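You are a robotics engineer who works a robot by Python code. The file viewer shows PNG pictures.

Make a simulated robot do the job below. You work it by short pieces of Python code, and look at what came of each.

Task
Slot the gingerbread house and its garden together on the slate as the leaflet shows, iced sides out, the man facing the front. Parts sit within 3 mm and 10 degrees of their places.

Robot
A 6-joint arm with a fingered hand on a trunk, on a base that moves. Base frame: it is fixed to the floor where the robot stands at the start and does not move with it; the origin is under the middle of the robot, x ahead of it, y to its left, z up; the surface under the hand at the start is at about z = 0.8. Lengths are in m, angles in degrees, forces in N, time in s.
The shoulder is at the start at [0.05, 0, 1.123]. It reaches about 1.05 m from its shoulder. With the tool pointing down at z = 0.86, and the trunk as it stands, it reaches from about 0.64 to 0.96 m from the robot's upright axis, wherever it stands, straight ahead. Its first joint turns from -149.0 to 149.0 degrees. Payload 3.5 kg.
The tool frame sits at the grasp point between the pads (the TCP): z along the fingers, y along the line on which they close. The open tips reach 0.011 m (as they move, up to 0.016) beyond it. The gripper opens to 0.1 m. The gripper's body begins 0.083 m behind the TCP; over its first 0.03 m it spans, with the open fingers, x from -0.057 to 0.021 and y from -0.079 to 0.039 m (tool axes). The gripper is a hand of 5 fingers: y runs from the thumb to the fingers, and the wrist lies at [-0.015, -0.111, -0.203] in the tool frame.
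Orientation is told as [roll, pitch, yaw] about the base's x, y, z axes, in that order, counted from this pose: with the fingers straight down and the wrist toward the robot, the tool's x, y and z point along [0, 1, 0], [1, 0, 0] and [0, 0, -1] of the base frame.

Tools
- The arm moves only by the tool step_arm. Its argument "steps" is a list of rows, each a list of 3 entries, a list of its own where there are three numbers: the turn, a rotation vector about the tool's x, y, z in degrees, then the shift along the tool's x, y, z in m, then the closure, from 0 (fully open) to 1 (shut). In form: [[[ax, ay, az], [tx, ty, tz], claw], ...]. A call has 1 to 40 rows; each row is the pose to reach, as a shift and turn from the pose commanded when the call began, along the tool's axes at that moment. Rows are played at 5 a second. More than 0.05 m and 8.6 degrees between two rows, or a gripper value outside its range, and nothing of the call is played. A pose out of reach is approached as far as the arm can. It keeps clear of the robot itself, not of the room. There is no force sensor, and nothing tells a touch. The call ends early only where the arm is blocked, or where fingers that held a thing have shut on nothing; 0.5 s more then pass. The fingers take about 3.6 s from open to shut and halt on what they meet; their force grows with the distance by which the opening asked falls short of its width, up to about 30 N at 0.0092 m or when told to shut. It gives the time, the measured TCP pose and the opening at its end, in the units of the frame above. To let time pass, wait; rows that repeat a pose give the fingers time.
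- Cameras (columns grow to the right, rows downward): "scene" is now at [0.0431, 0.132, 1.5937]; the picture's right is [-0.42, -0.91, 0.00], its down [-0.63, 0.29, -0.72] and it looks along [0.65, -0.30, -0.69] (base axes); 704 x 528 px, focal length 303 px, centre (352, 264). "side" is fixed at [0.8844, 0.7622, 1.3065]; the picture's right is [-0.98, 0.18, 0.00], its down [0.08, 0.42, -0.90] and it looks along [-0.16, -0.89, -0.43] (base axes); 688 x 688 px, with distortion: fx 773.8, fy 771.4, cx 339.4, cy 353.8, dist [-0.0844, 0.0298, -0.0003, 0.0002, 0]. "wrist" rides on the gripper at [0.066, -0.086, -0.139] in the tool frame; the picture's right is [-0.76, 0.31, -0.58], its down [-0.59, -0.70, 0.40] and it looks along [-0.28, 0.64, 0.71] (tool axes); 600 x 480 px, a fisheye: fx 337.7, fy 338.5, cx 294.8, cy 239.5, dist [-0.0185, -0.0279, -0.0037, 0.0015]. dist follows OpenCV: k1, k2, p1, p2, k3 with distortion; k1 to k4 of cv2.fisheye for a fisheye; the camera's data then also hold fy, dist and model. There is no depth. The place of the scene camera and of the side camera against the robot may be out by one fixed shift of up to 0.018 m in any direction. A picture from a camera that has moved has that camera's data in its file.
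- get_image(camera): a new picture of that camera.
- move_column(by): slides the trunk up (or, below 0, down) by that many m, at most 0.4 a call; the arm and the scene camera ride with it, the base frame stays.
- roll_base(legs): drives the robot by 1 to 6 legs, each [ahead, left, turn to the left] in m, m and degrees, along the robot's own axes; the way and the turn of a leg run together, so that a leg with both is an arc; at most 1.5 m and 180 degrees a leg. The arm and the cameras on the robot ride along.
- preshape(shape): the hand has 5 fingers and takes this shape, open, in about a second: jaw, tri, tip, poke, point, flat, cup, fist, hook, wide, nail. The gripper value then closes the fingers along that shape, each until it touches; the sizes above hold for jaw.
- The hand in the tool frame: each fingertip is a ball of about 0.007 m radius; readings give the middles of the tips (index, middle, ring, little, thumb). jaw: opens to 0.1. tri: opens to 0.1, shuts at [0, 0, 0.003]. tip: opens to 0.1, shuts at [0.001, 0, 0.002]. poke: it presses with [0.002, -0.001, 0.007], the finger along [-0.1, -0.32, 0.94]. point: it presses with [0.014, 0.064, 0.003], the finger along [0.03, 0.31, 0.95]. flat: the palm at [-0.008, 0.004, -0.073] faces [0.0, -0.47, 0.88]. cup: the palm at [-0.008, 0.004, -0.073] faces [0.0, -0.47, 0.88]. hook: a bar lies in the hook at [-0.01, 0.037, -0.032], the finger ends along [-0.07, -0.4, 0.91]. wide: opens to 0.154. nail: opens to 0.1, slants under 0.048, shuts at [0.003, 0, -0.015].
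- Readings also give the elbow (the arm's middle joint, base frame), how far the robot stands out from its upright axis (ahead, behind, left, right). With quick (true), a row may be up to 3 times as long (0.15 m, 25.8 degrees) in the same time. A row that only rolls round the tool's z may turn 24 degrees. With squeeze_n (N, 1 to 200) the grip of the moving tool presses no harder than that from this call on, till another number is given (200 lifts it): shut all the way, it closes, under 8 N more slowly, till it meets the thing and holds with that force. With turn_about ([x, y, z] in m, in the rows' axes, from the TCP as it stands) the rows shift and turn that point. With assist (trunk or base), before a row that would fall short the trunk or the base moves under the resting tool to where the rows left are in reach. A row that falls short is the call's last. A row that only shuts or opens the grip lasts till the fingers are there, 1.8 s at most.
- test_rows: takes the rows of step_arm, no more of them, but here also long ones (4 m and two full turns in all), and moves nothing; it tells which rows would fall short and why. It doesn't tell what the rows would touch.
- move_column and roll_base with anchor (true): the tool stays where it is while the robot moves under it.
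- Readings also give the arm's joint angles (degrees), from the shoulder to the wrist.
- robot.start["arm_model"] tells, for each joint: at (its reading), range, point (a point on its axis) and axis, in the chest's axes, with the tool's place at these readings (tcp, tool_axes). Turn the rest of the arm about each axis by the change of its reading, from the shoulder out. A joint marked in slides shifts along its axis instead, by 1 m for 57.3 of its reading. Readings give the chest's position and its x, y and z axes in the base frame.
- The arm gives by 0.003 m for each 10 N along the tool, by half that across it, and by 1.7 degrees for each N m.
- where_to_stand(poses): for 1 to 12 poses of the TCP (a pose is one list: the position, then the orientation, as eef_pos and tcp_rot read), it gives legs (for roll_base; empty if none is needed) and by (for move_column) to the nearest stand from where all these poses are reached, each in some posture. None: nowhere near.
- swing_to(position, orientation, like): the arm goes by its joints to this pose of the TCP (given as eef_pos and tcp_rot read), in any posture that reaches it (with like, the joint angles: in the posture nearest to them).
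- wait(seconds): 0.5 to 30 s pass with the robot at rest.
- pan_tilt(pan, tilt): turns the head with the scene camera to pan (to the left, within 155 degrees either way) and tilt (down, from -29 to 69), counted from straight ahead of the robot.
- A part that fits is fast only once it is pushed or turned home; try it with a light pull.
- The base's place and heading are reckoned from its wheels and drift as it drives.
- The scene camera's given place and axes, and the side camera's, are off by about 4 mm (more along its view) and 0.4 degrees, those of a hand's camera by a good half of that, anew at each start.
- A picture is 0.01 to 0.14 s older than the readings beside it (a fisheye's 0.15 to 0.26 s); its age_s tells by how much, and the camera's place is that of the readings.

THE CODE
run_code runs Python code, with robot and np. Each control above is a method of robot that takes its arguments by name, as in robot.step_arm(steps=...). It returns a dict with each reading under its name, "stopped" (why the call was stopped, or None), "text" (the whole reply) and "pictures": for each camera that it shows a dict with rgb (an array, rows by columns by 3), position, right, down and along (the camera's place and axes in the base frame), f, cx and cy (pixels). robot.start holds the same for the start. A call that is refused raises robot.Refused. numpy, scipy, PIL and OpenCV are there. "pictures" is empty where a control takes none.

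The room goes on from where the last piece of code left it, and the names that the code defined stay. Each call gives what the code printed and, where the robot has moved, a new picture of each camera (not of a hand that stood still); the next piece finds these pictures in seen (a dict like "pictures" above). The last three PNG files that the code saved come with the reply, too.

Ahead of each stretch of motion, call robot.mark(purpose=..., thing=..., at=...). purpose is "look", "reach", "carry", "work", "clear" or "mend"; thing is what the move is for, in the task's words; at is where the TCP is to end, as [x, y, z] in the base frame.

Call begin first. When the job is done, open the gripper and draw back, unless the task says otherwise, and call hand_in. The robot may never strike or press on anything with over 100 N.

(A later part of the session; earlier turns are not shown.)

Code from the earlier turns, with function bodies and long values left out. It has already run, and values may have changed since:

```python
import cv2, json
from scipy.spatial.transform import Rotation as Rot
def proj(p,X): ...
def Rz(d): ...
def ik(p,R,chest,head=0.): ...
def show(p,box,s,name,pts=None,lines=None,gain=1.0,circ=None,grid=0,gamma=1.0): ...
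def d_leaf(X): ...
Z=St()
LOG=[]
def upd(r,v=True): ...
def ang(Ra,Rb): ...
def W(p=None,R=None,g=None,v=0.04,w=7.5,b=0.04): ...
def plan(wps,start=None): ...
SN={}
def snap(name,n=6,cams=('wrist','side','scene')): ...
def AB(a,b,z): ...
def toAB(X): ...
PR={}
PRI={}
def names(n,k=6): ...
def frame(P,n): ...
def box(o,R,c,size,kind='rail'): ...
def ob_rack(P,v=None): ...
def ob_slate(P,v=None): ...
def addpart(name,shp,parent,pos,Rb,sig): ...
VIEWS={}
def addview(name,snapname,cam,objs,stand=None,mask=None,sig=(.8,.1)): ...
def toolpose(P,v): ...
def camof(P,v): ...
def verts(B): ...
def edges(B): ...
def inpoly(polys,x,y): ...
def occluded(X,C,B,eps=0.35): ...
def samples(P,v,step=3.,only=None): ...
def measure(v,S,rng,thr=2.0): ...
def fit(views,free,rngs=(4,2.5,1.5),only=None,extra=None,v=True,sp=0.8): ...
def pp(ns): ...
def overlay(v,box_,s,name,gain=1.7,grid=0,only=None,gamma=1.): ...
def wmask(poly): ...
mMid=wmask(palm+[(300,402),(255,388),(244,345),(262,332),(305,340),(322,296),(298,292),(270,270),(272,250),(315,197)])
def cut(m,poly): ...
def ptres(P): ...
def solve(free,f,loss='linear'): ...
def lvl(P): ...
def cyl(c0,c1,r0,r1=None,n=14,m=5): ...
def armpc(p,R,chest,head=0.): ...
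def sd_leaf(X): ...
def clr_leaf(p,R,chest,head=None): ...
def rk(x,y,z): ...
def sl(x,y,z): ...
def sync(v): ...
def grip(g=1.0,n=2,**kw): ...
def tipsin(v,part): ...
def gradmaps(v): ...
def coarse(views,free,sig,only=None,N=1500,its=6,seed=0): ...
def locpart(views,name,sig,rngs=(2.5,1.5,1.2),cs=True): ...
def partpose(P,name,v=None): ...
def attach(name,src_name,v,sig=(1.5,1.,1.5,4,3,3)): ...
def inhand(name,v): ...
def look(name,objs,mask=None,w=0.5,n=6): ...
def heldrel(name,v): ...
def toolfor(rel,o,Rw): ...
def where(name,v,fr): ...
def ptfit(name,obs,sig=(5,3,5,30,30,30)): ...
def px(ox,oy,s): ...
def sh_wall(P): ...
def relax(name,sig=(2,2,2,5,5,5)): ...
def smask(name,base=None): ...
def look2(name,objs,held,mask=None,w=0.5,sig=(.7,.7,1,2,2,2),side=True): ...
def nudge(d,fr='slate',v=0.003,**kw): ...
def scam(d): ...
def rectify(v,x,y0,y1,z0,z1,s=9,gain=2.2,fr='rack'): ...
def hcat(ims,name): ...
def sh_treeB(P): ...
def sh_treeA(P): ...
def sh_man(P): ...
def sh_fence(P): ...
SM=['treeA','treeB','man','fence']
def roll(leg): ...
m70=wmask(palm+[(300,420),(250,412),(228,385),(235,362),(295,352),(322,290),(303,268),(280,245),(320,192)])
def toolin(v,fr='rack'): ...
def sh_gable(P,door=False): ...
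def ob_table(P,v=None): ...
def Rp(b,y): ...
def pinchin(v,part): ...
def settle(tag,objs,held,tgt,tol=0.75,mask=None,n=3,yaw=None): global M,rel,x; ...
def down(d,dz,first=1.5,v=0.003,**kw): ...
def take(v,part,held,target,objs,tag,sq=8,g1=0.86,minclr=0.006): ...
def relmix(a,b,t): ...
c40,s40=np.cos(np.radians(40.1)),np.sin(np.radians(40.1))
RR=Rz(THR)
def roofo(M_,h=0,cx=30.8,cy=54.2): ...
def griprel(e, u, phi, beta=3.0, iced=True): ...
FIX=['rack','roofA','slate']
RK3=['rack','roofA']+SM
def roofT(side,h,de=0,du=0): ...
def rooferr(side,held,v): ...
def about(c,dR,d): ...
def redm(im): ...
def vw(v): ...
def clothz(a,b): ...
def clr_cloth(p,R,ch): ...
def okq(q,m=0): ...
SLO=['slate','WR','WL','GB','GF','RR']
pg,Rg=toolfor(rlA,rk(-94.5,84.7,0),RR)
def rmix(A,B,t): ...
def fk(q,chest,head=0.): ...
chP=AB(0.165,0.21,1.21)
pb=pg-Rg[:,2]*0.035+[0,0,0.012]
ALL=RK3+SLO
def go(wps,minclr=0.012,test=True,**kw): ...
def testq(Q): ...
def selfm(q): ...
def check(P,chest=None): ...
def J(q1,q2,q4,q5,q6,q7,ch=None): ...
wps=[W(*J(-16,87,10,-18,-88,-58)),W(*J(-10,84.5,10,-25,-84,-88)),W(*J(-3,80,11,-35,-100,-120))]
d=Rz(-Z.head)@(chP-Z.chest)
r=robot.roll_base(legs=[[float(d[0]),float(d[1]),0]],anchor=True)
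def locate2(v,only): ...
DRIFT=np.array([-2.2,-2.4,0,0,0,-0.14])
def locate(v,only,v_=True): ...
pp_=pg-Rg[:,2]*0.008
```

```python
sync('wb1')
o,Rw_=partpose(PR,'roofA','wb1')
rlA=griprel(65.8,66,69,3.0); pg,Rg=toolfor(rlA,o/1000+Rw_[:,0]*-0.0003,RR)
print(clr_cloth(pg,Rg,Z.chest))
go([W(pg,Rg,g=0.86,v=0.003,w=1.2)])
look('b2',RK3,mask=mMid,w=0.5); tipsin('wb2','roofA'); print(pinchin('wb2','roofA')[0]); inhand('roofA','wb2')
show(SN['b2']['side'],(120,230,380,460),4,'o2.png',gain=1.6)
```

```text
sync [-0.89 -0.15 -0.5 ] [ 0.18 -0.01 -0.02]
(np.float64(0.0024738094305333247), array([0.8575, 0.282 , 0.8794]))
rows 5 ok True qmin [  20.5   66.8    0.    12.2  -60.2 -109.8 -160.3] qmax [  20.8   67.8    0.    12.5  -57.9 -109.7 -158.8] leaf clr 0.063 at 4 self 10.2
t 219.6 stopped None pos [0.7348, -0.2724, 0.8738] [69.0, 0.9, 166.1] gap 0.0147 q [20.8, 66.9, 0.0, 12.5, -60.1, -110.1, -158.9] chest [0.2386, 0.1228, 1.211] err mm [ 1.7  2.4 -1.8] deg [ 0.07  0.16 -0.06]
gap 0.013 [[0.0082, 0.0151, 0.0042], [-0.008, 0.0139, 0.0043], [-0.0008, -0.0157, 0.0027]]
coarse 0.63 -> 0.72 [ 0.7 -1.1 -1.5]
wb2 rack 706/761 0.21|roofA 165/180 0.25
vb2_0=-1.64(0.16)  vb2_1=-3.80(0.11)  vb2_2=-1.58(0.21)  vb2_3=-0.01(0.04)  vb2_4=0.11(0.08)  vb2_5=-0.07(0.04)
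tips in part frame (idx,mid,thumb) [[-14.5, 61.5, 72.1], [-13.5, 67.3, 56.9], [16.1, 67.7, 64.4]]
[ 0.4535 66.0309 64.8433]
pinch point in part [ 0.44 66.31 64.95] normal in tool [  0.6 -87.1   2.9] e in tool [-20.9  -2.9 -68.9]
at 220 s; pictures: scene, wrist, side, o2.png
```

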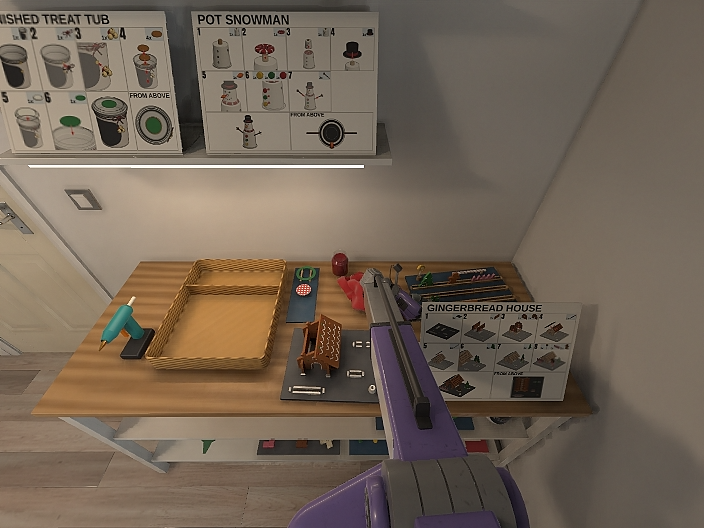

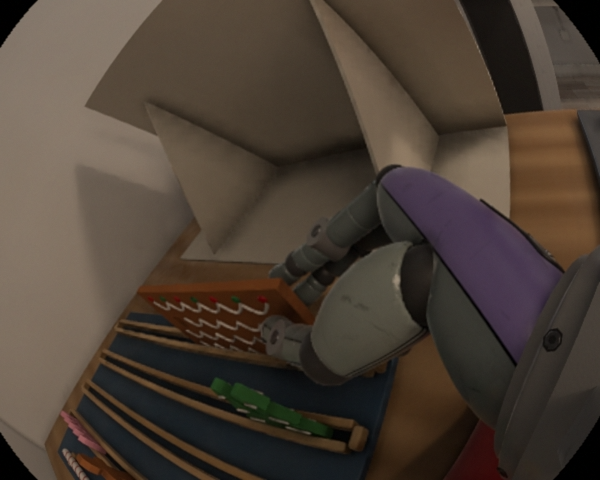

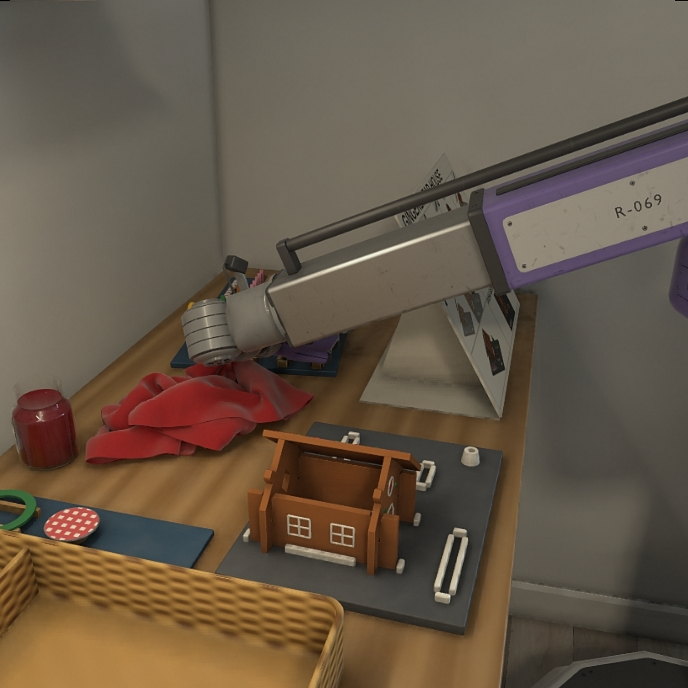

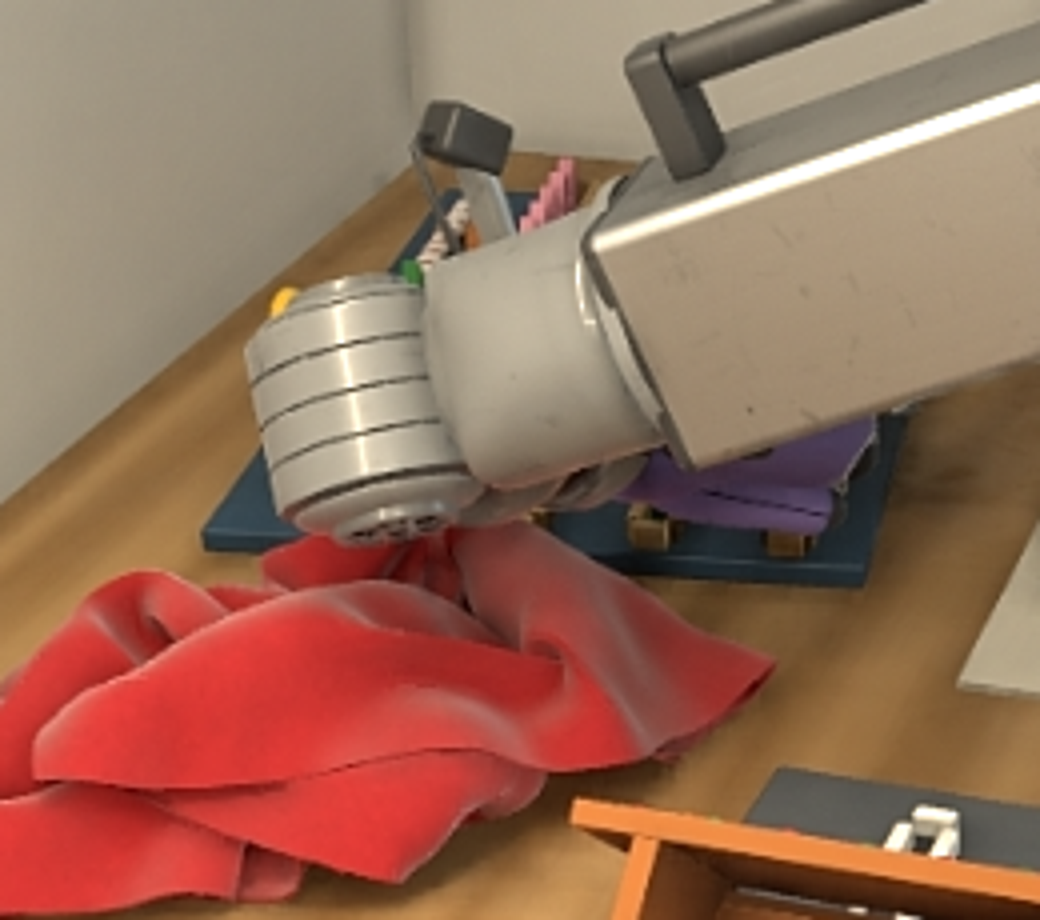

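```python
grip(1.0,2,squeeze_n=20)
look('b3',RK3,w=0); relax('roofA',[1,2,.5,1,3,1]); locpart(['wb3'],'roofA',[.7,.7,0,0,1.5,.5]); tipsin('wb3','roofA'); attach('hA','roofA','wb3'); inhand('hA','wb3'); sync('wb3')
rel=heldrel('hA','wb3'); pt,Rt=toolfor(rel,*roofT('L',0))
robot.mark(purpose='carry',thing='second roof plate',at=pt.tolist())
FIX=['rack','slate']; RK2=['rack']+SM
go([W(Z.p+[0,0,0.008],v=0.003)])
(x,M),rel=look2('b4',RK2+['hA'],'hA',side=False,w=0.5,sig=(.7,.7,.7,1,2.5,1.5)); tipsin('wb4','hA')
overlay('wb4',(40,180,420,480),3,'o1.png',1.8)
```

```text
t 222.1 stopped None pos [0.7355, -0.271, 0.8759] [69.4, 1.2, 166.2] gap 0.0025 q [20.8, 67.0, 0.0, 12.5, -60.1, -110.1, -158.6] chest [0.2384, 0.1228, 1.211] err mm [2.4 3.8 0.3] deg [-0.39 -0.03  0.03]
[[0.0078, 0.0062, 0.002], [-0.0121, 0.0072, 0.0035], [-0.0232, -0.0188, -0.0512], [-0.031, -0.0181, -0.0603], [-0.0012, -0.0084, 0.002]]
gap 0.0025 [[0.0078, 0.0062, 0.002], [-0.0121, 0.0072, 0.0035], [-0.0012, -0.0084, 0.002]]
coarse 0.73 -> 0.73 [ 0.2 -0.6 -0.2]
wb3 rack 733/788 0.20|roofA 123/129 0.18
vb3_0=-2.16(0.18)  vb3_1=-2.84(0.11)  vb3_2=0.55(0.25)  vb3_3=0.10(0.05)  vb3_4=-0.05(0.08)  vb3_5=-0.13(0.04)
coarse 0.57 -> 0.58 [ 0.2  0.3 -0.1  0.1]
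wb3 roofA 123/129 0.18
roofA_0=-94.86(0.60)  roofA_1=84.75(1.44)  roofA_2=0.02(0.42)  roofA_3=0.10(0.60)  roofA_4=-0.16(0.38)  roofA_5=-0.20(0.47)
tips in part frame (idx,mid,thumb) [[-6.5, 64.2, 74.3], [-7.5, 69.9, 55.2], [8.1, 68.2, 66.2]]
pinch point in part [-0.28 66.4  66.81] normal in tool [  0.1 -86.9   3.1] e in tool [-20.8  -2.9 -69. ]
sync [0.05 0.42 0.94] [-0.11 -0.05 -0.1 ]
rows 5 ok True qmin [  20.8   66.9    0.    12.4  -60.4 -110.2 -159.2] qmax [  20.8   67.5    0.    12.5  -60.2 -109.9 -158.7] leaf clr 0.063 at 0 self 9.8
t 223.3 stopped None pos [0.7357, -0.2718, 0.8833] [69.2, 1.2, 166.2] gap 0.0026 q [20.8, 67.6, 0.0, 12.4, -60.2, -110.3, -159.2] chest [0.2385, 0.1228, 1.211] err mm [ 2.5  2.6 -1.3] deg [-0.09 -0.03  0.13]
gap 0.0017 [[0.0096, 0.0067, 0.0021], [-0.0111, 0.0069, 0.0033], [-0.0012, -0.0084, 0.002]]
coarse 0.64 -> 0.74 [ 1.3 -0.8 -0.6]
wb4 rack 727/772 0.17
vb4_0=-1.40(0.20)  vb4_1=-3.39(0.13)  vb4_2=-0.68(0.47)  vb4_3=0.04(0.07)  vb4_4=-0.01(0.10)  vb4_5=-0.05(0.04)
coarse 0.37 -> 0.54 [ 0.1  0.3 -0.  -0.1 -2.1 -0.7]
wb4 hA 120/125 0.17
hA_0=0.11(0.68)  hA_1=0.22(0.98)  hA_2=-0.08(1.59)  hA_3=-0.17(0.22)  hA_4=-2.18(0.32)  hA_5=-0.78(0.48)
wb4 rack 744/788 0.19|treeA 115/150 0.54|man 41/43 0.19|fence 66/71 0.27|hA 120/125 0.17
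pinch point in part [-0.05 66.38 66.7 ] normal in tool [ -0.8 -86.7   3.2] e in tool [-18.7  -2.8 -71.1]
hA in rack [-94.92  87.08   3.98] yaw,pitch,roll [-0.04  0.63  2.38]
sync [ 0.77 -0.65 -1.56] [ 0.11 -0.13 -0.01]
tips in part frame (idx,mid,thumb) [[-6.9, 63.8, 75.9], [-6.8, 69.3, 55.9], [8.3, 68.1, 66.1]]
at 224 s; pictures: scene, wrist, side, o1.png
```

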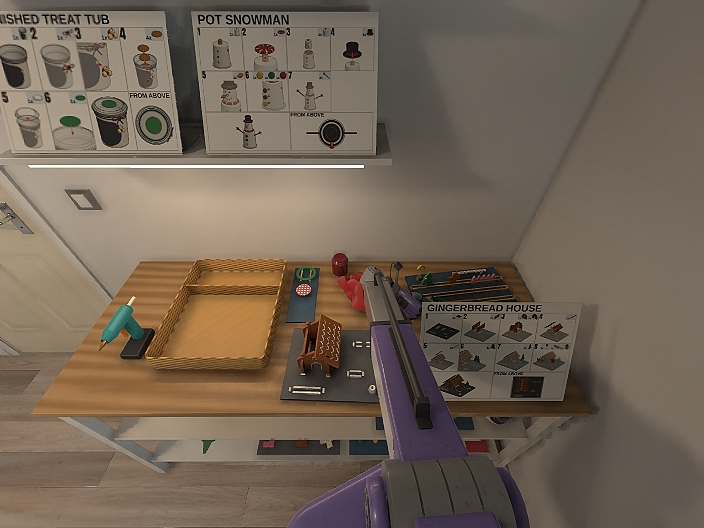

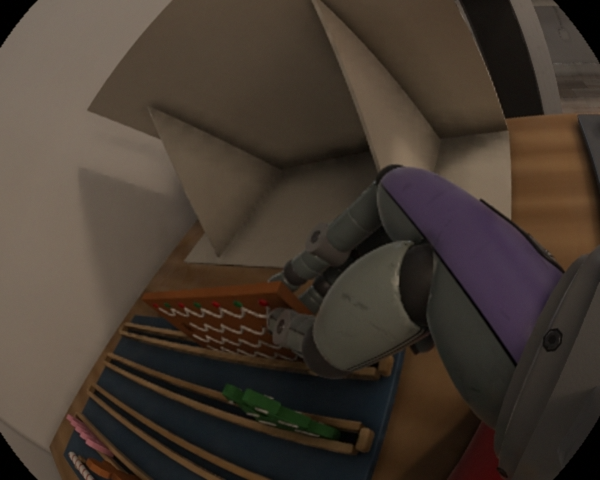

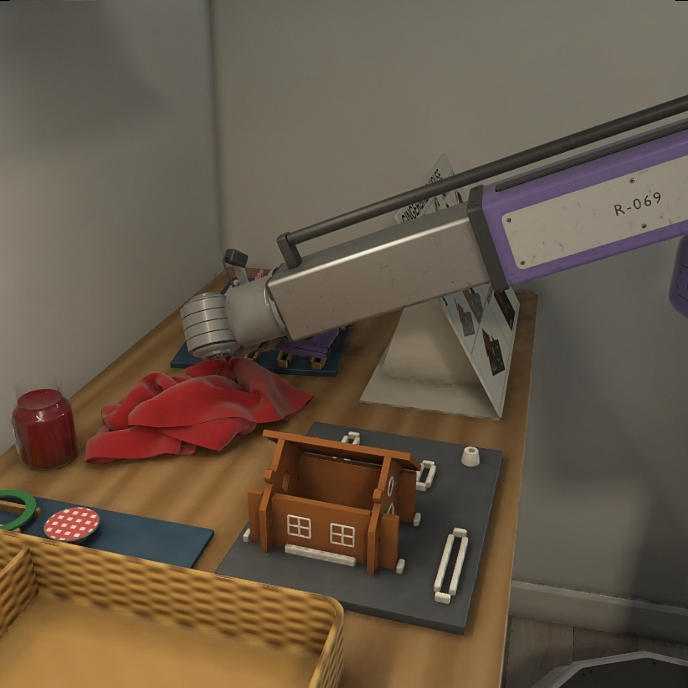

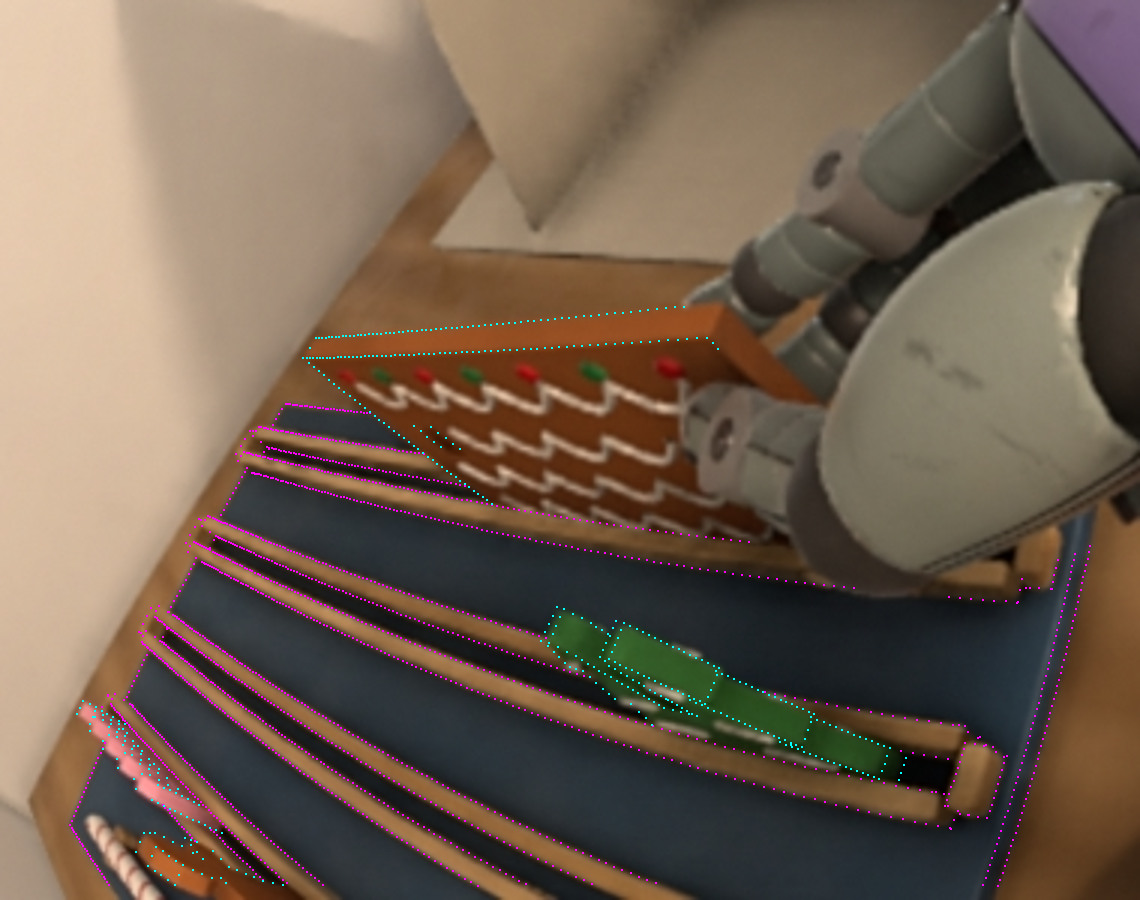

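```python
go([W(Z.p+[0,0,0.008],v=0.004)])
(x,M),rel=look2('b5',RK2+['hA'],'hA',side=False,w=0.5,sig=(.7,.7,.7,1,2.5,1.5)); tipsin('wb5','hA')
overlay('wb5',(40,180,420,480),3,'o1.png',1.8)
```

```text
rows 4 ok True qmin [  20.8   67.5    0.    12.2  -60.4 -110.4 -159.7] qmax [  20.8   68.1    0.    12.4  -60.2 -110.1 -159.2] leaf clr 0.063 at 0 self 9.6
t 224.9 stopped None pos [0.7362, -0.2708, 0.8919] [69.1, 1.3, 166.0] gap 0.0022 q [20.8, 68.3, 0.0, 12.2, -60.3, -110.6, -159.6] chest [0.2386, 0.1227, 1.211] err mm [2.2 4.2 0.9] deg [-0.13 -0.02 -0.06]
gap 0.006 [[0.0096, 0.0067, 0.0021], [-0.0111, 0.0069, 0.0033], [-0.0012, -0.0084, 0.002]]
coarse 0.51 -> 0.75 [ 2.2 -0.4 -0.7]
wb5 rack 742/793 0.18
vb5_0=-0.40(0.21)  vb5_1=-2.78(0.12)  vb5_2=-1.05(0.47)  vb5_3=0.02(0.08)  vb5_4=-0.03(0.10)  vb5_5=-0.02(0.04)
coarse 0.56 -> 0.62 [-0.1  0.3  0.1 -0.8 -1.   0.4]
wb5 hA 143/156 0.20
hA_0=0.04(0.59)  hA_1=0.27(0.80)  hA_2=-0.80(1.40)  hA_3=-1.02(0.20)  hA_4=-3.37(0.24)  hA_5=0.13(0.23)
wb5 rack 743/798 0.19|treeA 108/140 0.54|man 33/35 0.25|fence 66/71 0.29|hA 144/156 0.20
pinch point in part [ 0.07 65.72 66.57] normal in tool [  0.  -85.9   4.1] e in tool [-17.5  -3.9 -72.1]
hA in rack [-95.49  90.2   11.4 ] yaw,pitch,roll [-1.13  0.13  3.62]
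sync [0.37 0.86 0.62] [ 0.   -0.06  0.  ]
tips in part frame (idx,mid,thumb) [[-6.7, 63.2, 75.9], [-6.8, 68.3, 55.7], [8.4, 67.6, 65.9]]
at 225 s; pictures: scene, wrist, side, o1.png
```

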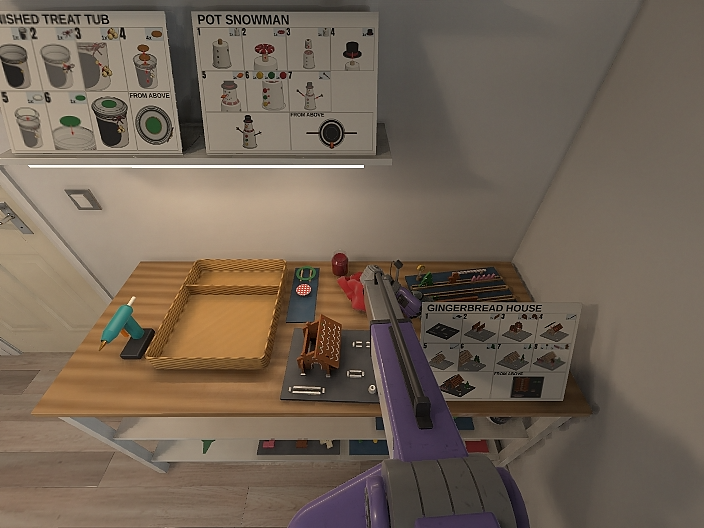

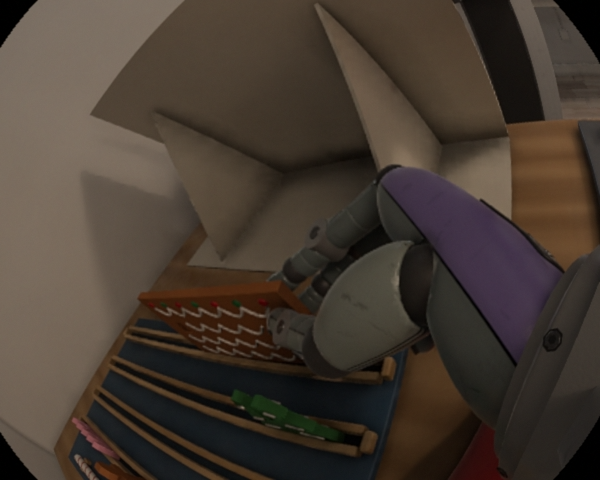

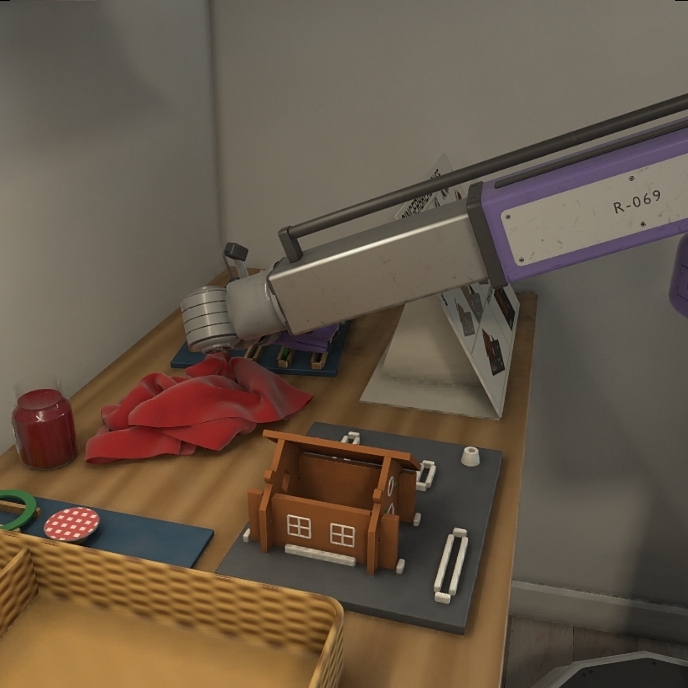

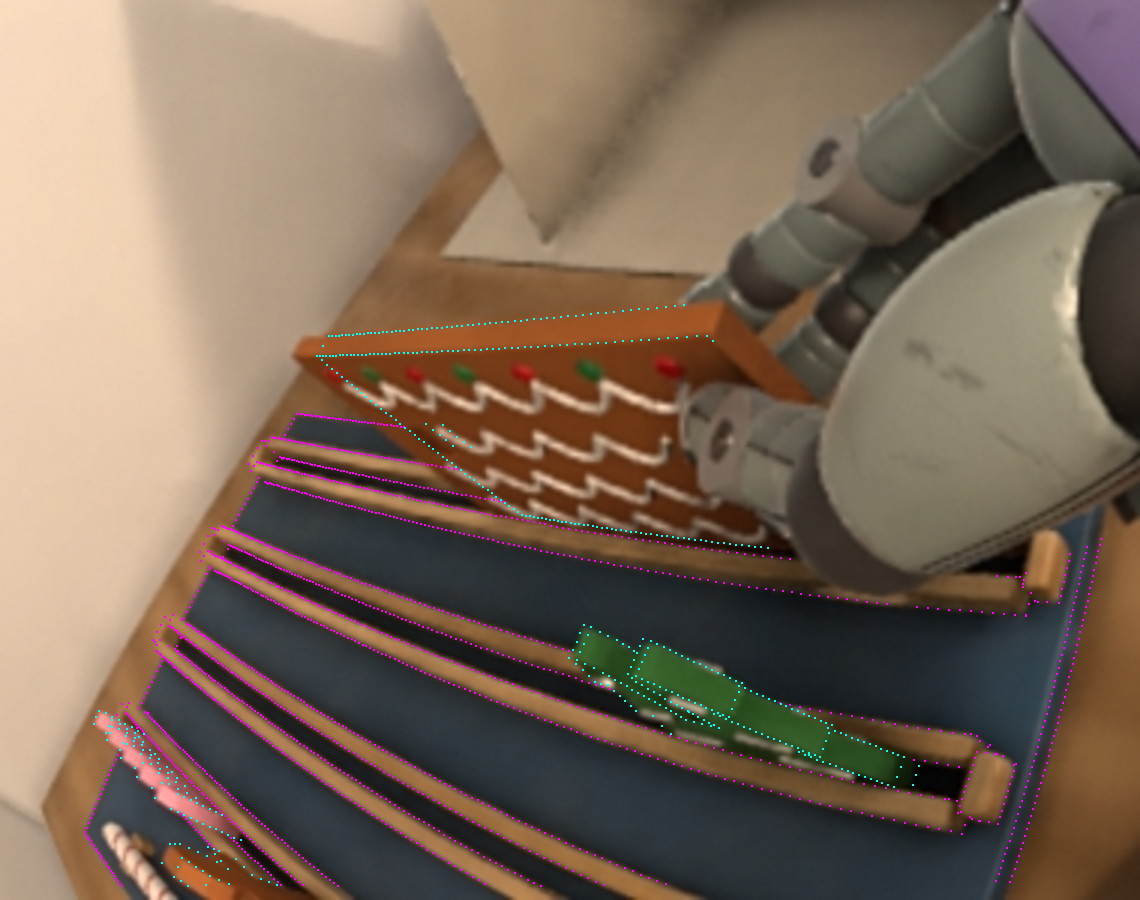

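```python
from scipy.optimize import least_squares
def blobs(v,box=None):
    im=np.asarray(VIEWS[v]['im'],float); r_,g_,b_=im[...,0],im[...,1],im[...,2]; out=[]
    for col,w in ((0,np.clip(0.30-g_/(r_+1),0,1)*(r_>35)),(1,np.clip(g_/(r_+1)-0.8,0,0.6)*(g_>1.5*b_)*(g_>12))):
        n,L=cv2.connectedComponents((w>0.02).astype(np.uint8))
        for i in range(1,n):
            y,x=np.nonzero(L==i)
            if 3<=len(x)<=130: out.append((col,(x*w[y,x]).sum()/w[y,x].sum(),(y*w[y,x]).sum()/w[y,x].sum(),len(x)))
    return np.array(out)
CAND=np.array([[4.5,e,76.5] for e in range(-60,61,20)]); CCOL=np.array([0,1,0,1,0,1,0])
def ppx(P,name,v,X): o,R=partpose(P,name,v if v[0]=='w' else 'w'+VIEWS[v]['snap']); return proj(camof(P,v),(o+np.atleast_2d(X)@R.T)/1000)
def cmatch(name,v,tol=6):
    B=blobs(v); U=ppx(PR,name,v,CAND); out=[]
    for i in range(7):
        b=B[B[:,0]==CCOL[i]]; d=np.linalg.norm(b[:,1:3]-U[i],axis=1)
        if len(d) and d.min()<tol: out.append((v,i,b[d.argmin(),1:3]))
    return out
obs=[('roofB',m) for m in cmatch('roofB','wa1')]+[('roofA',m) for v in ('wa1','wb1','wb2','wb3') for m in cmatch('roofA',v,4)]+[('RR',m) for v in ('wa6','wa7') for m in cmatch('RR',v,4)]
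f=lambda x: np.concatenate([ppx(PR,n,v,[x[0],CAND[i,1]*x[2],x[1]])[0]-uv for n,(v,i,uv) in obs])
s=least_squares(f,[4.5,76.5,1],loss='soft_l1',f_scale=.5); print(len(obs),s.x,np.round(f(s.x).reshape(-1,2),1).tolist())
CAND=np.array([[s.x[0],e*s.x[2],s.x[1]] for e in range(-60,61,20)])
def pfit(name,pts,sig=(1.,1.,1.2,5,5,5),mean=None):
    ns=names(name+'_'); m=np.array([PR[n] for n in ns]) if mean is None else np.array(mean,float)
    def f(x):
        P={**PR,**dict(zip(ns,x))}; return np.r_[np.concatenate([(ppx(P,name,v,X)[0]-uv)/0.5 for v,X,uv in pts]),(x-m)/np.array(sig)]
    s=least_squares(f,m,loss='soft_l1',f_scale=2); PR.update(zip(ns,s.x)); print('pfit',len(pts),np.round(s.x,2),'rms px',round(np.sqrt(np.mean(s.fun[:-6]**2))*.5,2))
for v in ('wb3','wb4','wb5'):
    for n in names('hA_'): PR[n]=0.
    PR['hA_4']=-1
    pfit('hA',[(v_,CAND[i],uv) for v_,i,uv in cmatch('hA',v,8)],sig=(1,1,1,3,5,1),mean=np.zeros(6)); where('hA',v,'rack')
overlay('wb5',(40,180,420,480),3,'o1.png',1.8)
```

```text
39 [ 3.8368 76.3322  1.0001] [[-0.3, -0.3], [-0.7, -0.5], [-1.2, -1.2], [-1.7, -1.0], [-0.8, -0.3], [-1.8, -0.6], [-0.5, 0.2], [-1.5, -0.4], [0.5, -0.3], [0.0, -0.1], [0.1, -0.2], [0.1, 0.1], [0.2, -0.1], [-0.6, 0.3], [-0.6, 0.4], [-0.0, -0.1], [0.1, 0.4], [-0.2, -0.0], [-0.5, 0.1], [-0.4, 0.2], [-0.4, 0.5], [-0.9, 0.1], [0.1, -0.4], [0.2, 0.0], [0.3, -0.3], [-0.3, 0.1], [-0.2, 0.0], [-0.8, 0.3], [-1.0, -0.0], [0.4, 0.2], [0.1, -0.2], [-0.7, 0.1], [0.1, -0.0], [0.1, -0.3], [-0.3, -0.5], [-0.2, -0.5], [-0.2, -0.2], [1.7, 1.5], [-0.0, -0.8]]
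pfit 7 [-0.3   0.19 -0.3   0.33  0.22  0.01] rms px 0.18
hA in rack [-94.56  84.89   0.09] yaw,pitch,roll [ 0.1  -0.29 -0.12]
pfit 7 [-0.25  0.16 -0.13  0.35 -1.85  0.  ] rms px 0.16
hA in rack [-93.54  86.93   4.  ] yaw,pitch,roll [ 0.14 -0.29  2.1 ]
pfit 7 [ 0.04  0.14 -0.12  1.37 -0.54 -0.02] rms px 0.18
hA in rack [-91.79  86.23  14.35] yaw,pitch,roll [ 1.09 -0.76  0.8 ]
at 225 s; pictures: o1.png
```

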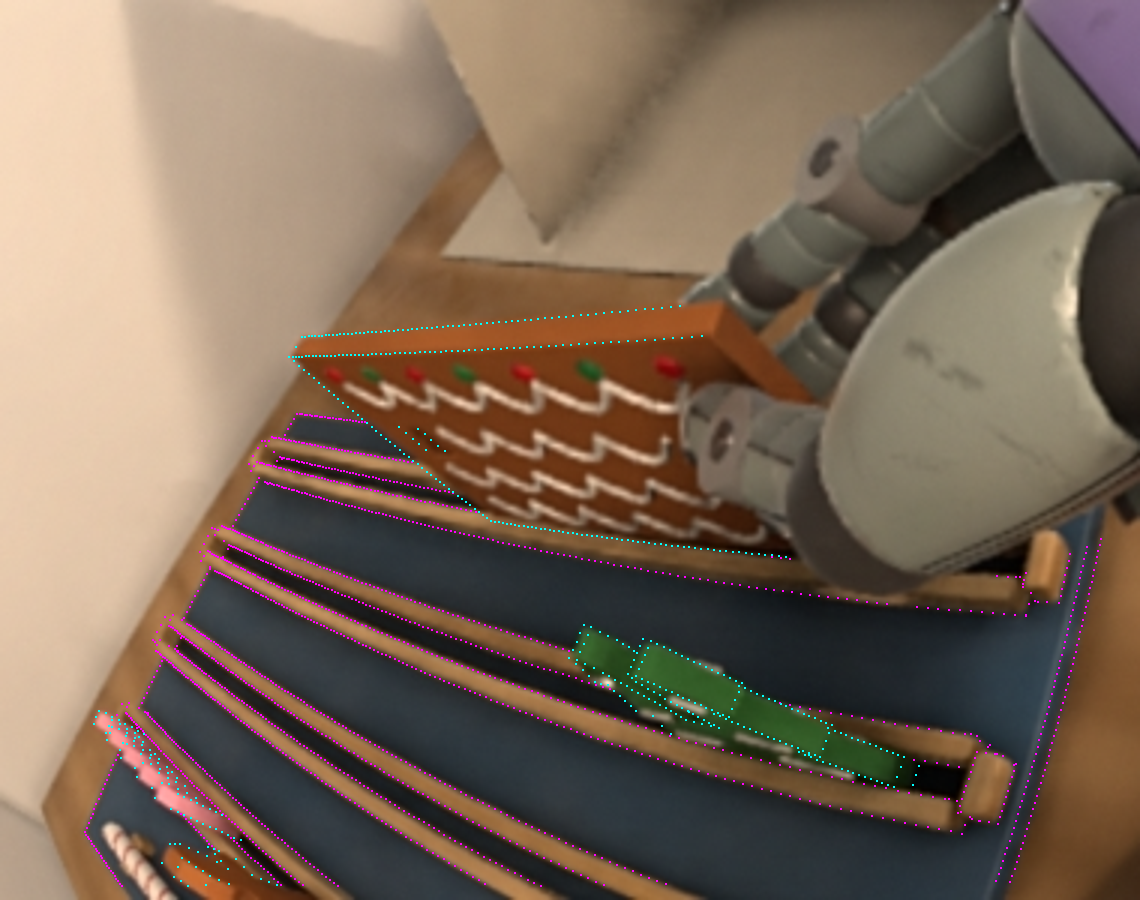

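```python
rel=heldrel('hA','wb5'); sync('wb5')
ro,rR=frame(PR,'rack'); so,sR=frame(PR,'slate')
def dbox(X,lo,hi): return np.linalg.norm(np.maximum(0,np.maximum(np.array(lo)-X,X-np.array(hi))),axis=1)
RBOX={'treeA':((-49,105,0),(-41,165,68)),'treeB':((51,95,0),(59,155,86)),'man':((51,-4,0),(59,44,65)),'lolly':((95,125,0),(107,155,76)),'fence':((51,-150,0),(59,-60,36)),'rails':((-125,-190,0),(125,190,10.4))}
def d_house(X):
    Y=(X*1000-so)@sR; y=np.abs(Y[:,1]-54); n=y*s40+(Y[:,2]-99.5)*c40-np.where(Y[:,1]<54,12,12)
    return np.maximum.reduce([np.abs(Y[:,0]-30.5)-76,y-72,n,Y[:,2]-105])
def d_all(X):
    Y=(X*1000-ro)@rR; A=X@Rz(-25)
    d={k:dbox(Y,*b).min() for k,b in RBOX.items()}; d['cloth']=(A[:,2]-clothz(A[:,0],A[:,1])).min()*1000; d['house']=d_house(X).min(); d['leaf']=d_leaf(X).min()*1000
    k=min(d,key=d.get); return k,round(float(d[k]))
PL=np.array([[n,e,u] for n in (-3.5,3.5) for e in np.linspace(-75,75,16) for u in np.linspace(0,84,8)])/1000
FING=np.array([[0,0,.011],[.02,.03,-.035],[.01,.045,-.035],[-.012,.047,-.035],[-.03,.03,-.033],[-.055,.02,-.045],[-.045,.03,-.045],[-.057,0,-.06],[-.057,0.02,-.09],[-.057,-.03,-.11],[0,-.035,-.015],[0,-.055,-.045],[.02,-.035,-.05]])
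def report(P,ch,rel=None,PL_=None,st=2):
    for p,R,g in P[::st]+P[-1:]:
        q=ik(p,R,ch,Z.head); s=''
        if rel is not None: s=d_all(p+R@rel[0]+PL_@(R@rel[1]).T)
        print(np.round(toAB(p),3),np.round(q),'part',s,'hand',d_all(np.r_[p+FING@R.T,armpc(p,R,ch,Z.head)]))
chQ=AB(0.166,-0.02,1.21)
Rp=Z.R.copy(); pm=AB(0.72,0.30,1.005); Rm=Rz(45)@Rp
wps=[W(Z.p+[0,0,0.025],v=0.012,b=0.012),W(AB(0.765,0.11,0.985),Rz(16)@Rp,v=0.025,w=5,b=0.04),W(pm,Rm,v=0.03,w=5)]
P=plan(wps); check(P); report(P,Z.chest,rel,PL)
for t in (0.25,.5,.75,1): ch=Z.chest*(1-t)+chQ*t; print(np.round(ik(pm,Rm,ch),1),round(clr_leaf(pm,Rm,ch),3))
pt,Rt=toolfor(rel,*roofT('L',0)); ph,_=toolfor(rel,*roofT('L',30)); p2,_=toolfor(rel,*roofT('L',65,0,35))
w2=[W(p2,Rt,v=0.025,w=5,b=0.025),W(ph,Rt,v=0.01)]
P=plan(w2,(pm,Rm,1.0)); check(P,chQ); report(P,chQ,rel,PL)
```

```text
sync [0. 0. 0.] [0. 0. 0.]
rows 14 ok True qmin [  -8.7   68.3    0.     1.8  -68.5 -111.1 -171.2] qmax [  20.8   73.7    0.    12.2  -60.4  -99.4 -159.9] leaf clr 0.063 at 0 self 8.9
[0.781 0.062 0.894] [  21.   68.    0.   12.  -60. -111. -160.] part ('rails', 5) hand ('cloth', 21)
[0.781 0.063 0.915] [  21.   70.    0.   12.  -61. -111. -161.] part ('rails', 26) hand ('cloth', 42)
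[0.772 0.088 0.954] [  17.   72.    0.    9.  -64. -108. -166.] part ('treeA', 33) hand ('treeA', 88)
[0.76  0.13  0.985] [  12.   74.    0.    6.  -67. -104. -169.] part ('treeA', 40) hand ('leaf', 69)
[0.746 0.189 0.993] [   5.   74.    0.    4.  -67. -102. -170.] part ('treeA', 47) hand ('leaf', 63)
[0.732 0.248 0.999] [  -2.   73.    0.    3.  -68. -101. -171.] part ('treeA', 86) hand ('house', 88)
[0.721 0.294 1.004] [  -8.   74.    0.    2.  -68. -100. -171.] part ('cloth', 84) hand ('house', 87)
[0.72  0.3   1.005] [  -9.   74.    0.    2.  -68.  -99. -171.] part ('cloth', 81) hand ('house', 85)
[ -13.6   74.6    0.     3.6  -66.8 -104.5 -170.2] 0.179
[ -18.2   75.6    0.     5.7  -65.3 -109.1 -169.3] 0.179
[ -22.3   76.5    0.     8.   -64.1 -113.  -168.4] 0.179
[ -25.8   77.4    0.    10.4  -62.9 -116.5 -167.6] 0.179
rows 19 ok False qmin [ -46.7   72.6    0.     4.4  -62.5 -116.1 -167.1] qmax [ -26.6   79.4    0.    10.3  -51.4  -75.  -130.3] leaf clr 0.181 at 0 self 3.9
[0.718 0.303 1.004] [ -27.   78.    0.   10.  -62. -116. -167.] part ('cloth', 79) hand ('house', 84)
[0.701 0.325 1.   ] [ -29.   78.    0.    9.  -59. -112. -163.] part ('cloth', 61) hand ('house', 79)
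[0.679 0.355 0.995] [ -33.   79.    0.    8.  -56. -107. -158.] part ('house', 47) hand ('house', 67)
[0.656 0.384 0.99 ] [ -36.   79.    0.    7.  -53. -101. -153.] part ('house', 22) hand ('house', 49)
[0.634 0.414 0.984] [ -40.   79.    0.    6.  -52.  -94. -147.] part ('house', 6) hand ('house', 31)
[0.612 0.444 0.979] [ -43.   79.    0.    5.  -51.  -87. -142.] part ('house', 10) hand ('house', 25)
[0.59  0.473 0.971] [ -46.   77.    0.    4.  -52.  -80. -136.] part ('house', 41) hand ('house', 23)
[0.584 0.482 0.949] [ -47.   75.    0.    5.  -53.  -76. -132.] part ('house', 36) hand ('house', 21)
[0.584 0.484 0.931] [ -47.   73.    0.    5.  -54.  -75. -131.] part ('house', 23) hand ('house', 18)
[0.584 0.485 0.923] [ -47.   73.    0.    5.  -54.  -75. -130.] part ('house', 18) hand ('house', 18)
[0.584 0.485 0.923] [ -47.   73.    0.    5.  -54.  -75. -130.] part ('house', 18) hand ('house', 18)
at 225 s; pictures: none, as the robot has not moved
```

```python
eA=(Rp@rel[1])[:,1]
def Ryt(psi,tau): return Rz(psi)@Rot.from_rotvec(-eA*tau,degrees=True).as_matrix()@Rp
print(ang(Ryt(79,50),Rt))
pm=AB(0.745,0.345,1.005); Rm=Ryt(53,14)
wps=[W(Z.p+[0,0,0.025],v=0.012,b=0.012),W(AB(0.772,0.115,0.985),Ryt(16,3),v=0.025,w=5,b=0.04),W(pm,Rm,v=0.03,w=5)]
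P=plan(wps); check(P); report(P,Z.chest,rel,PL)
for t in (0.25,.5,.75,1): ch=Z.chest*(1-t)+chQ*t; print(np.round(ik(pm,Rm,ch),1),round(clr_leaf(pm,Rm,ch),3))
p2,_=toolfor(rel,*roofT('L',75,0,45))
w2=[W(p2,Rt,v=0.025,w=5,b=0.025),W(ph,Rt,v=0.01)]
P=plan(w2,(pm,Rm,1.0)); check(P,chQ); report(P,chQ,rel,PL)
```

```text
1.1730908304908152
rows 16 ok True qmin [ -10.6   68.3    0.     1.4  -64.6 -111.1 -166.9] qmax [  20.8   76.1    0.    12.2  -60.4  -88.8 -159.8] leaf clr 0.063 at 0 self 8.9
[0.781 0.062 0.894] [  21.   68.    0.   12.  -60. -111. -160.] part ('rails', 5) hand ('cloth', 21)
[0.781 0.063 0.913] [  21.   70.    0.   12.  -61. -111. -161.] part ('rails', 24) hand ('cloth', 40)
[0.777 0.087 0.949] [  18.   72.    0.    9.  -63. -108. -164.] part ('treeA', 28) hand ('treeA', 82)
[0.771 0.125 0.981] [  13.   74.    0.    7.  -65. -104. -167.] part ('treeA', 35) hand ('leaf', 76)
[0.764 0.18  0.991] [   7.   75.    0.    5.  -64. -100. -167.] part ('treeA', 44) hand ('leaf', 77)
[0.758 0.238 0.996] [   1.   75.    0.    3.  -64.  -96. -166.] part ('cloth', 76) hand ('leaf', 96)
[0.751 0.295 1.001] [  -6.   76.    0.    2.  -64.  -92. -165.] part ('cloth', 65) hand ('house', 88)
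[0.746 0.339 1.005] [ -10.   76.    0.    1.  -64.  -89. -165.] part ('cloth', 58) hand ('house', 78)
[0.745 0.345 1.005] [ -11.   76.    0.    1.  -64.  -89. -165.] part ('cloth', 59) hand ('house', 75)
[ -15.4   77.     0.     3.4  -62.8  -93.7 -163.3] 0.203
[ -19.9   77.9    0.     5.5  -61.6  -98.  -162.1] 0.203
[ -23.8   78.7    0.     7.9  -60.7 -101.8 -160.9] 0.203
[ -27.2   79.5    0.    10.4  -59.8 -105.1 -159.9] 0.203
rows 17 ok True qmin [ -46.7   72.6    0.     4.2  -59.4 -104.6 -159.4] qmax [ -28.1   80.2    0.    10.2  -52.1  -75.  -130.3] leaf clr 0.205 at 0 self 15.4
[0.741 0.348 1.005] [ -28.   80.    0.   10.  -59. -105. -159.] part ('house', 58) hand ('house', 73)
[0.713 0.372 1.001] [ -31.   80.    0.    9.  -57. -100. -155.] part ('house', 39) hand ('house', 59)
[0.676 0.402 0.997] [ -36.   80.    0.    7.  -54.  -95. -150.] part ('house', 20) hand ('house', 42)
[0.639 0.433 0.993] [ -40.   80.    0.    6.  -52.  -89. -145.] part ('house', 18) hand ('house', 38)
[0.603 0.464 0.989] [ -44.   79.    0.    4.  -52.  -82. -139.] part ('house', 44) hand ('house', 33)
[0.585 0.48  0.97 ] [ -46.   77.    0.    4.  -53.  -78. -134.] part ('house', 51) hand ('house', 28)
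[0.584 0.482 0.95 ] [ -47.   75.    0.    5.  -53.  -76. -132.] part ('house', 37) hand ('house', 21)
[0.584 0.484 0.931] [ -47.   73.    0.    5.  -53.  -75. -131.] part ('house', 23) hand ('house', 18)
[0.584 0.485 0.923] [ -47.   73.    0.    5.  -54.  -75. -130.] part ('house', 18) hand ('house', 18)
[0.584 0.485 0.923] [ -47.   73.    0.    5.  -54.  -75. -130.] part ('house', 18) hand ('house', 18)
at 225 s; pictures: none, as the robot has not moved
```

```python
go(wps)
look('b6',RK2+SLO+['hA'],w=0)
def cfit(v,tol=8,sig=(1,1,1,5,5,1.5)):
    for t in (tol,3): pfit('hA',[(v_,CAND[i],uv) for v_,i,uv in cmatch('hA',v,t)],sig=sig,mean=[0,0,0,PR['hA_3'],PR['hA_4'],0])
cfit('wb6'); tipsin('wb6','hA')
overlay('wb6',(40,180,420,480),3,'o1.png',1.5)
```

```text
rows 16 ok True qmin [ -10.6   68.3    0.     1.4  -64.6 -111.1 -166.9] qmax [  20.8   76.1    0.    12.2  -60.4  -88.8 -159.8] leaf clr 0.063 at 0 self 8.9
t 229.9 stopped None pos [0.8224, 0.0022, 1.0043] [69.4, 15.0, -140.9] gap 0.0017 q [-10.6, 76.3, 0.0, 1.5, -64.0, -89.1, -165.1] chest [0.2384, 0.1236, 1.211] err mm [ 1.4  4.4 -0.7] deg [-0.23  0.2   0.17]
gap 0.0017 [[0.0077, 0.0059, 0.0015], [-0.0091, 0.0095, 0.0043], [-0.003, -0.0091, 0.0016]]
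coarse 0.71 -> 0.73 [-0.4 -0.1 -0.9]
wb6 rack 588/683 0.17|slate 48/48 0.06
vb6_0=-2.44(0.46)  vb6_1=-3.37(0.32)  vb6_2=0.04(0.42)  vb6_3=0.18(0.05)  vb6_4=-0.04(0.10)  vb6_5=-0.15(0.03)
pfit 6 [-0.91 -1.45  0.22  3.35 -1.01 -0.7 ] rms px 0.38
pfit 6 [-0.91 -1.46  0.23  3.38 -1.   -0.63] rms px 0.38
tips in part frame (idx,mid,thumb) [[-7.7, 65.2, 75.4], [-11.2, 68.3, 58.7], [7.4, 68.6, 65.5]]
at 230 s; pictures: scene, wrist, side, o1.png
```

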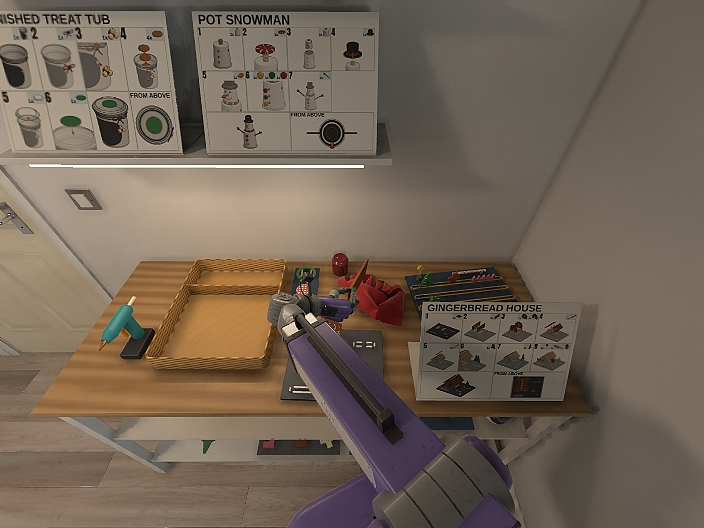

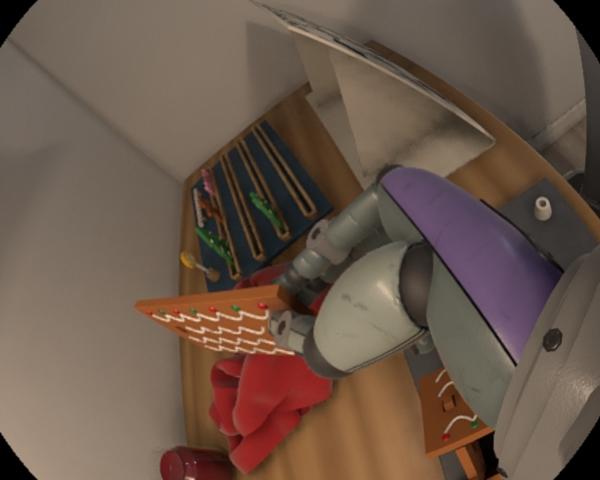

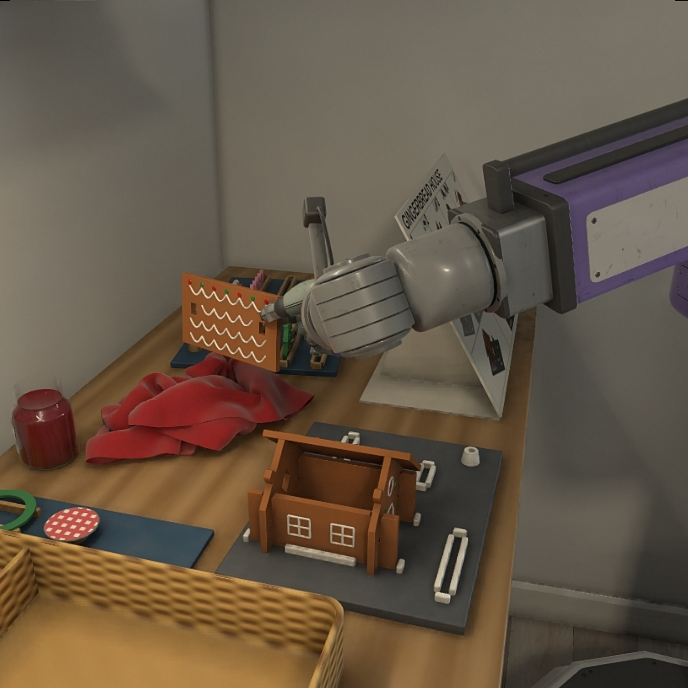

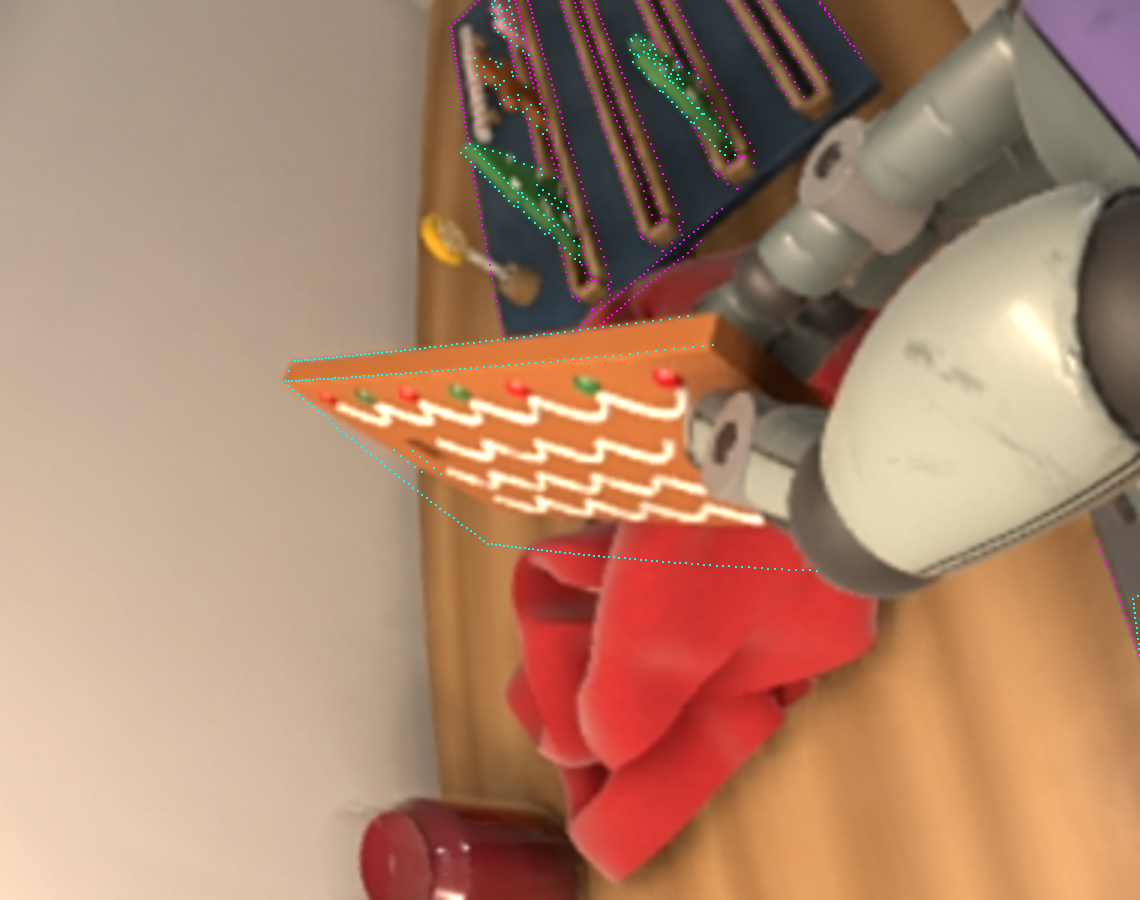

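```python
addview('sb6','b6','side',SLO+['hA'],None,smask('b6'))
show(SN['b6']['side'],(170,260,330,385),7,'o2.png',gain=1.5,grid=10)
pts=[(v_,CAND[i],uv) for v_,i,uv in cmatch('hA','wb6',4)]+[('sb6',[3.5,-75,84.1],(182.5,273)),('sb6',[3.5,-75,0],(183,343)),('sb6',[3.5,75,0],(275.5,371.5)),('sb6',[3.5,75,84.1],(277,296))]
pfit('hA',pts,sig=(2,2,2,5,5,15),mean=[0,0,0,0,0,0]); 
relax('hA',(1,1,1,1.5,1.5,2)); fit(['wb6','sb6'],names('hA_'),rngs=(2,1.5,1.2),only=['hA']); pp(names('hA_')); inhand('hA','wb6'); tipsin('wb6','hA')
overlay('wb6',(100,220,400,420),4,'o1.png',1.5); overlay('sb6',(170,260,330,385),7,'o3.png',1.5)
for L in LOG[-9:]: print(L[2]['clock'],L[2]['finger_gap'],[L[2]['fingertips'][i] for i in (0,1,4)])
```

```text
pfit 10 [ 0.44  0.33  0.03  1.53 -2.42 -7.66] rms px 1.39
wb6 hA 133/162 0.40
sb6 hA 70/126 0.42
hA_0=0.18(0.46)  hA_1=0.55(0.43)  hA_2=-0.12(0.46)  hA_3=0.81(0.16)  hA_4=-2.51(0.28)  hA_5=-7.14(0.28)
pinch point in part [ 0.3  66.34 66.67] normal in tool [ -7.1 -82.6   2.1] e in tool [-18.5   0.3 -71.5]
tips in part frame (idx,mid,thumb) [[-6.6, 65.4, 73.6], [-7.9, 68.0, 56.5], [9.6, 68.6, 65.5]]
218.0 0.0293 [[0.0076, 0.0211, 0.0039], [-0.0087, 0.0209, 0.0038], [0.0004, -0.0219, 0.0028]]
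219.6 0.0147 [[0.0084, 0.013, 0.0042], [-0.0092, 0.0131, 0.0029], [-0.0004, -0.0119, 0.0023]]
220.1 0.013 [[0.0082, 0.0151, 0.0042], [-0.008, 0.0139, 0.0043], [-0.0008, -0.0157, 0.0027]]
222.1 0.0025 [[0.0078, 0.0062, 0.002], [-0.0121, 0.0072, 0.0035], [-0.0012, -0.0084, 0.002]]
223.3 0.0026 [[0.0078, 0.0062, 0.002], [-0.0121, 0.0072, 0.0035], [-0.0012, -0.0084, 0.002]]
223.8 0.0017 [[0.0096, 0.0067, 0.0021], [-0.0111, 0.0069, 0.0033], [-0.0012, -0.0084, 0.002]]
224.9 0.0022 [[0.0096, 0.0067, 0.0021], [-0.0111, 0.0069, 0.0033], [-0.0012, -0.0084, 0.002]]
225.4 0.006 [[0.0096, 0.0067, 0.0021], [-0.0111, 0.0069, 0.0033], [-0.0012, -0.0084, 0.002]]
229.9 0.0017 [[0.0077, 0.0059, 0.0015], [-0.0091, 0.0095, 0.0043], [-0.003, -0.0091, 0.0016]]
at 230 s; pictures: o2.png, o1.png, o3.png
```

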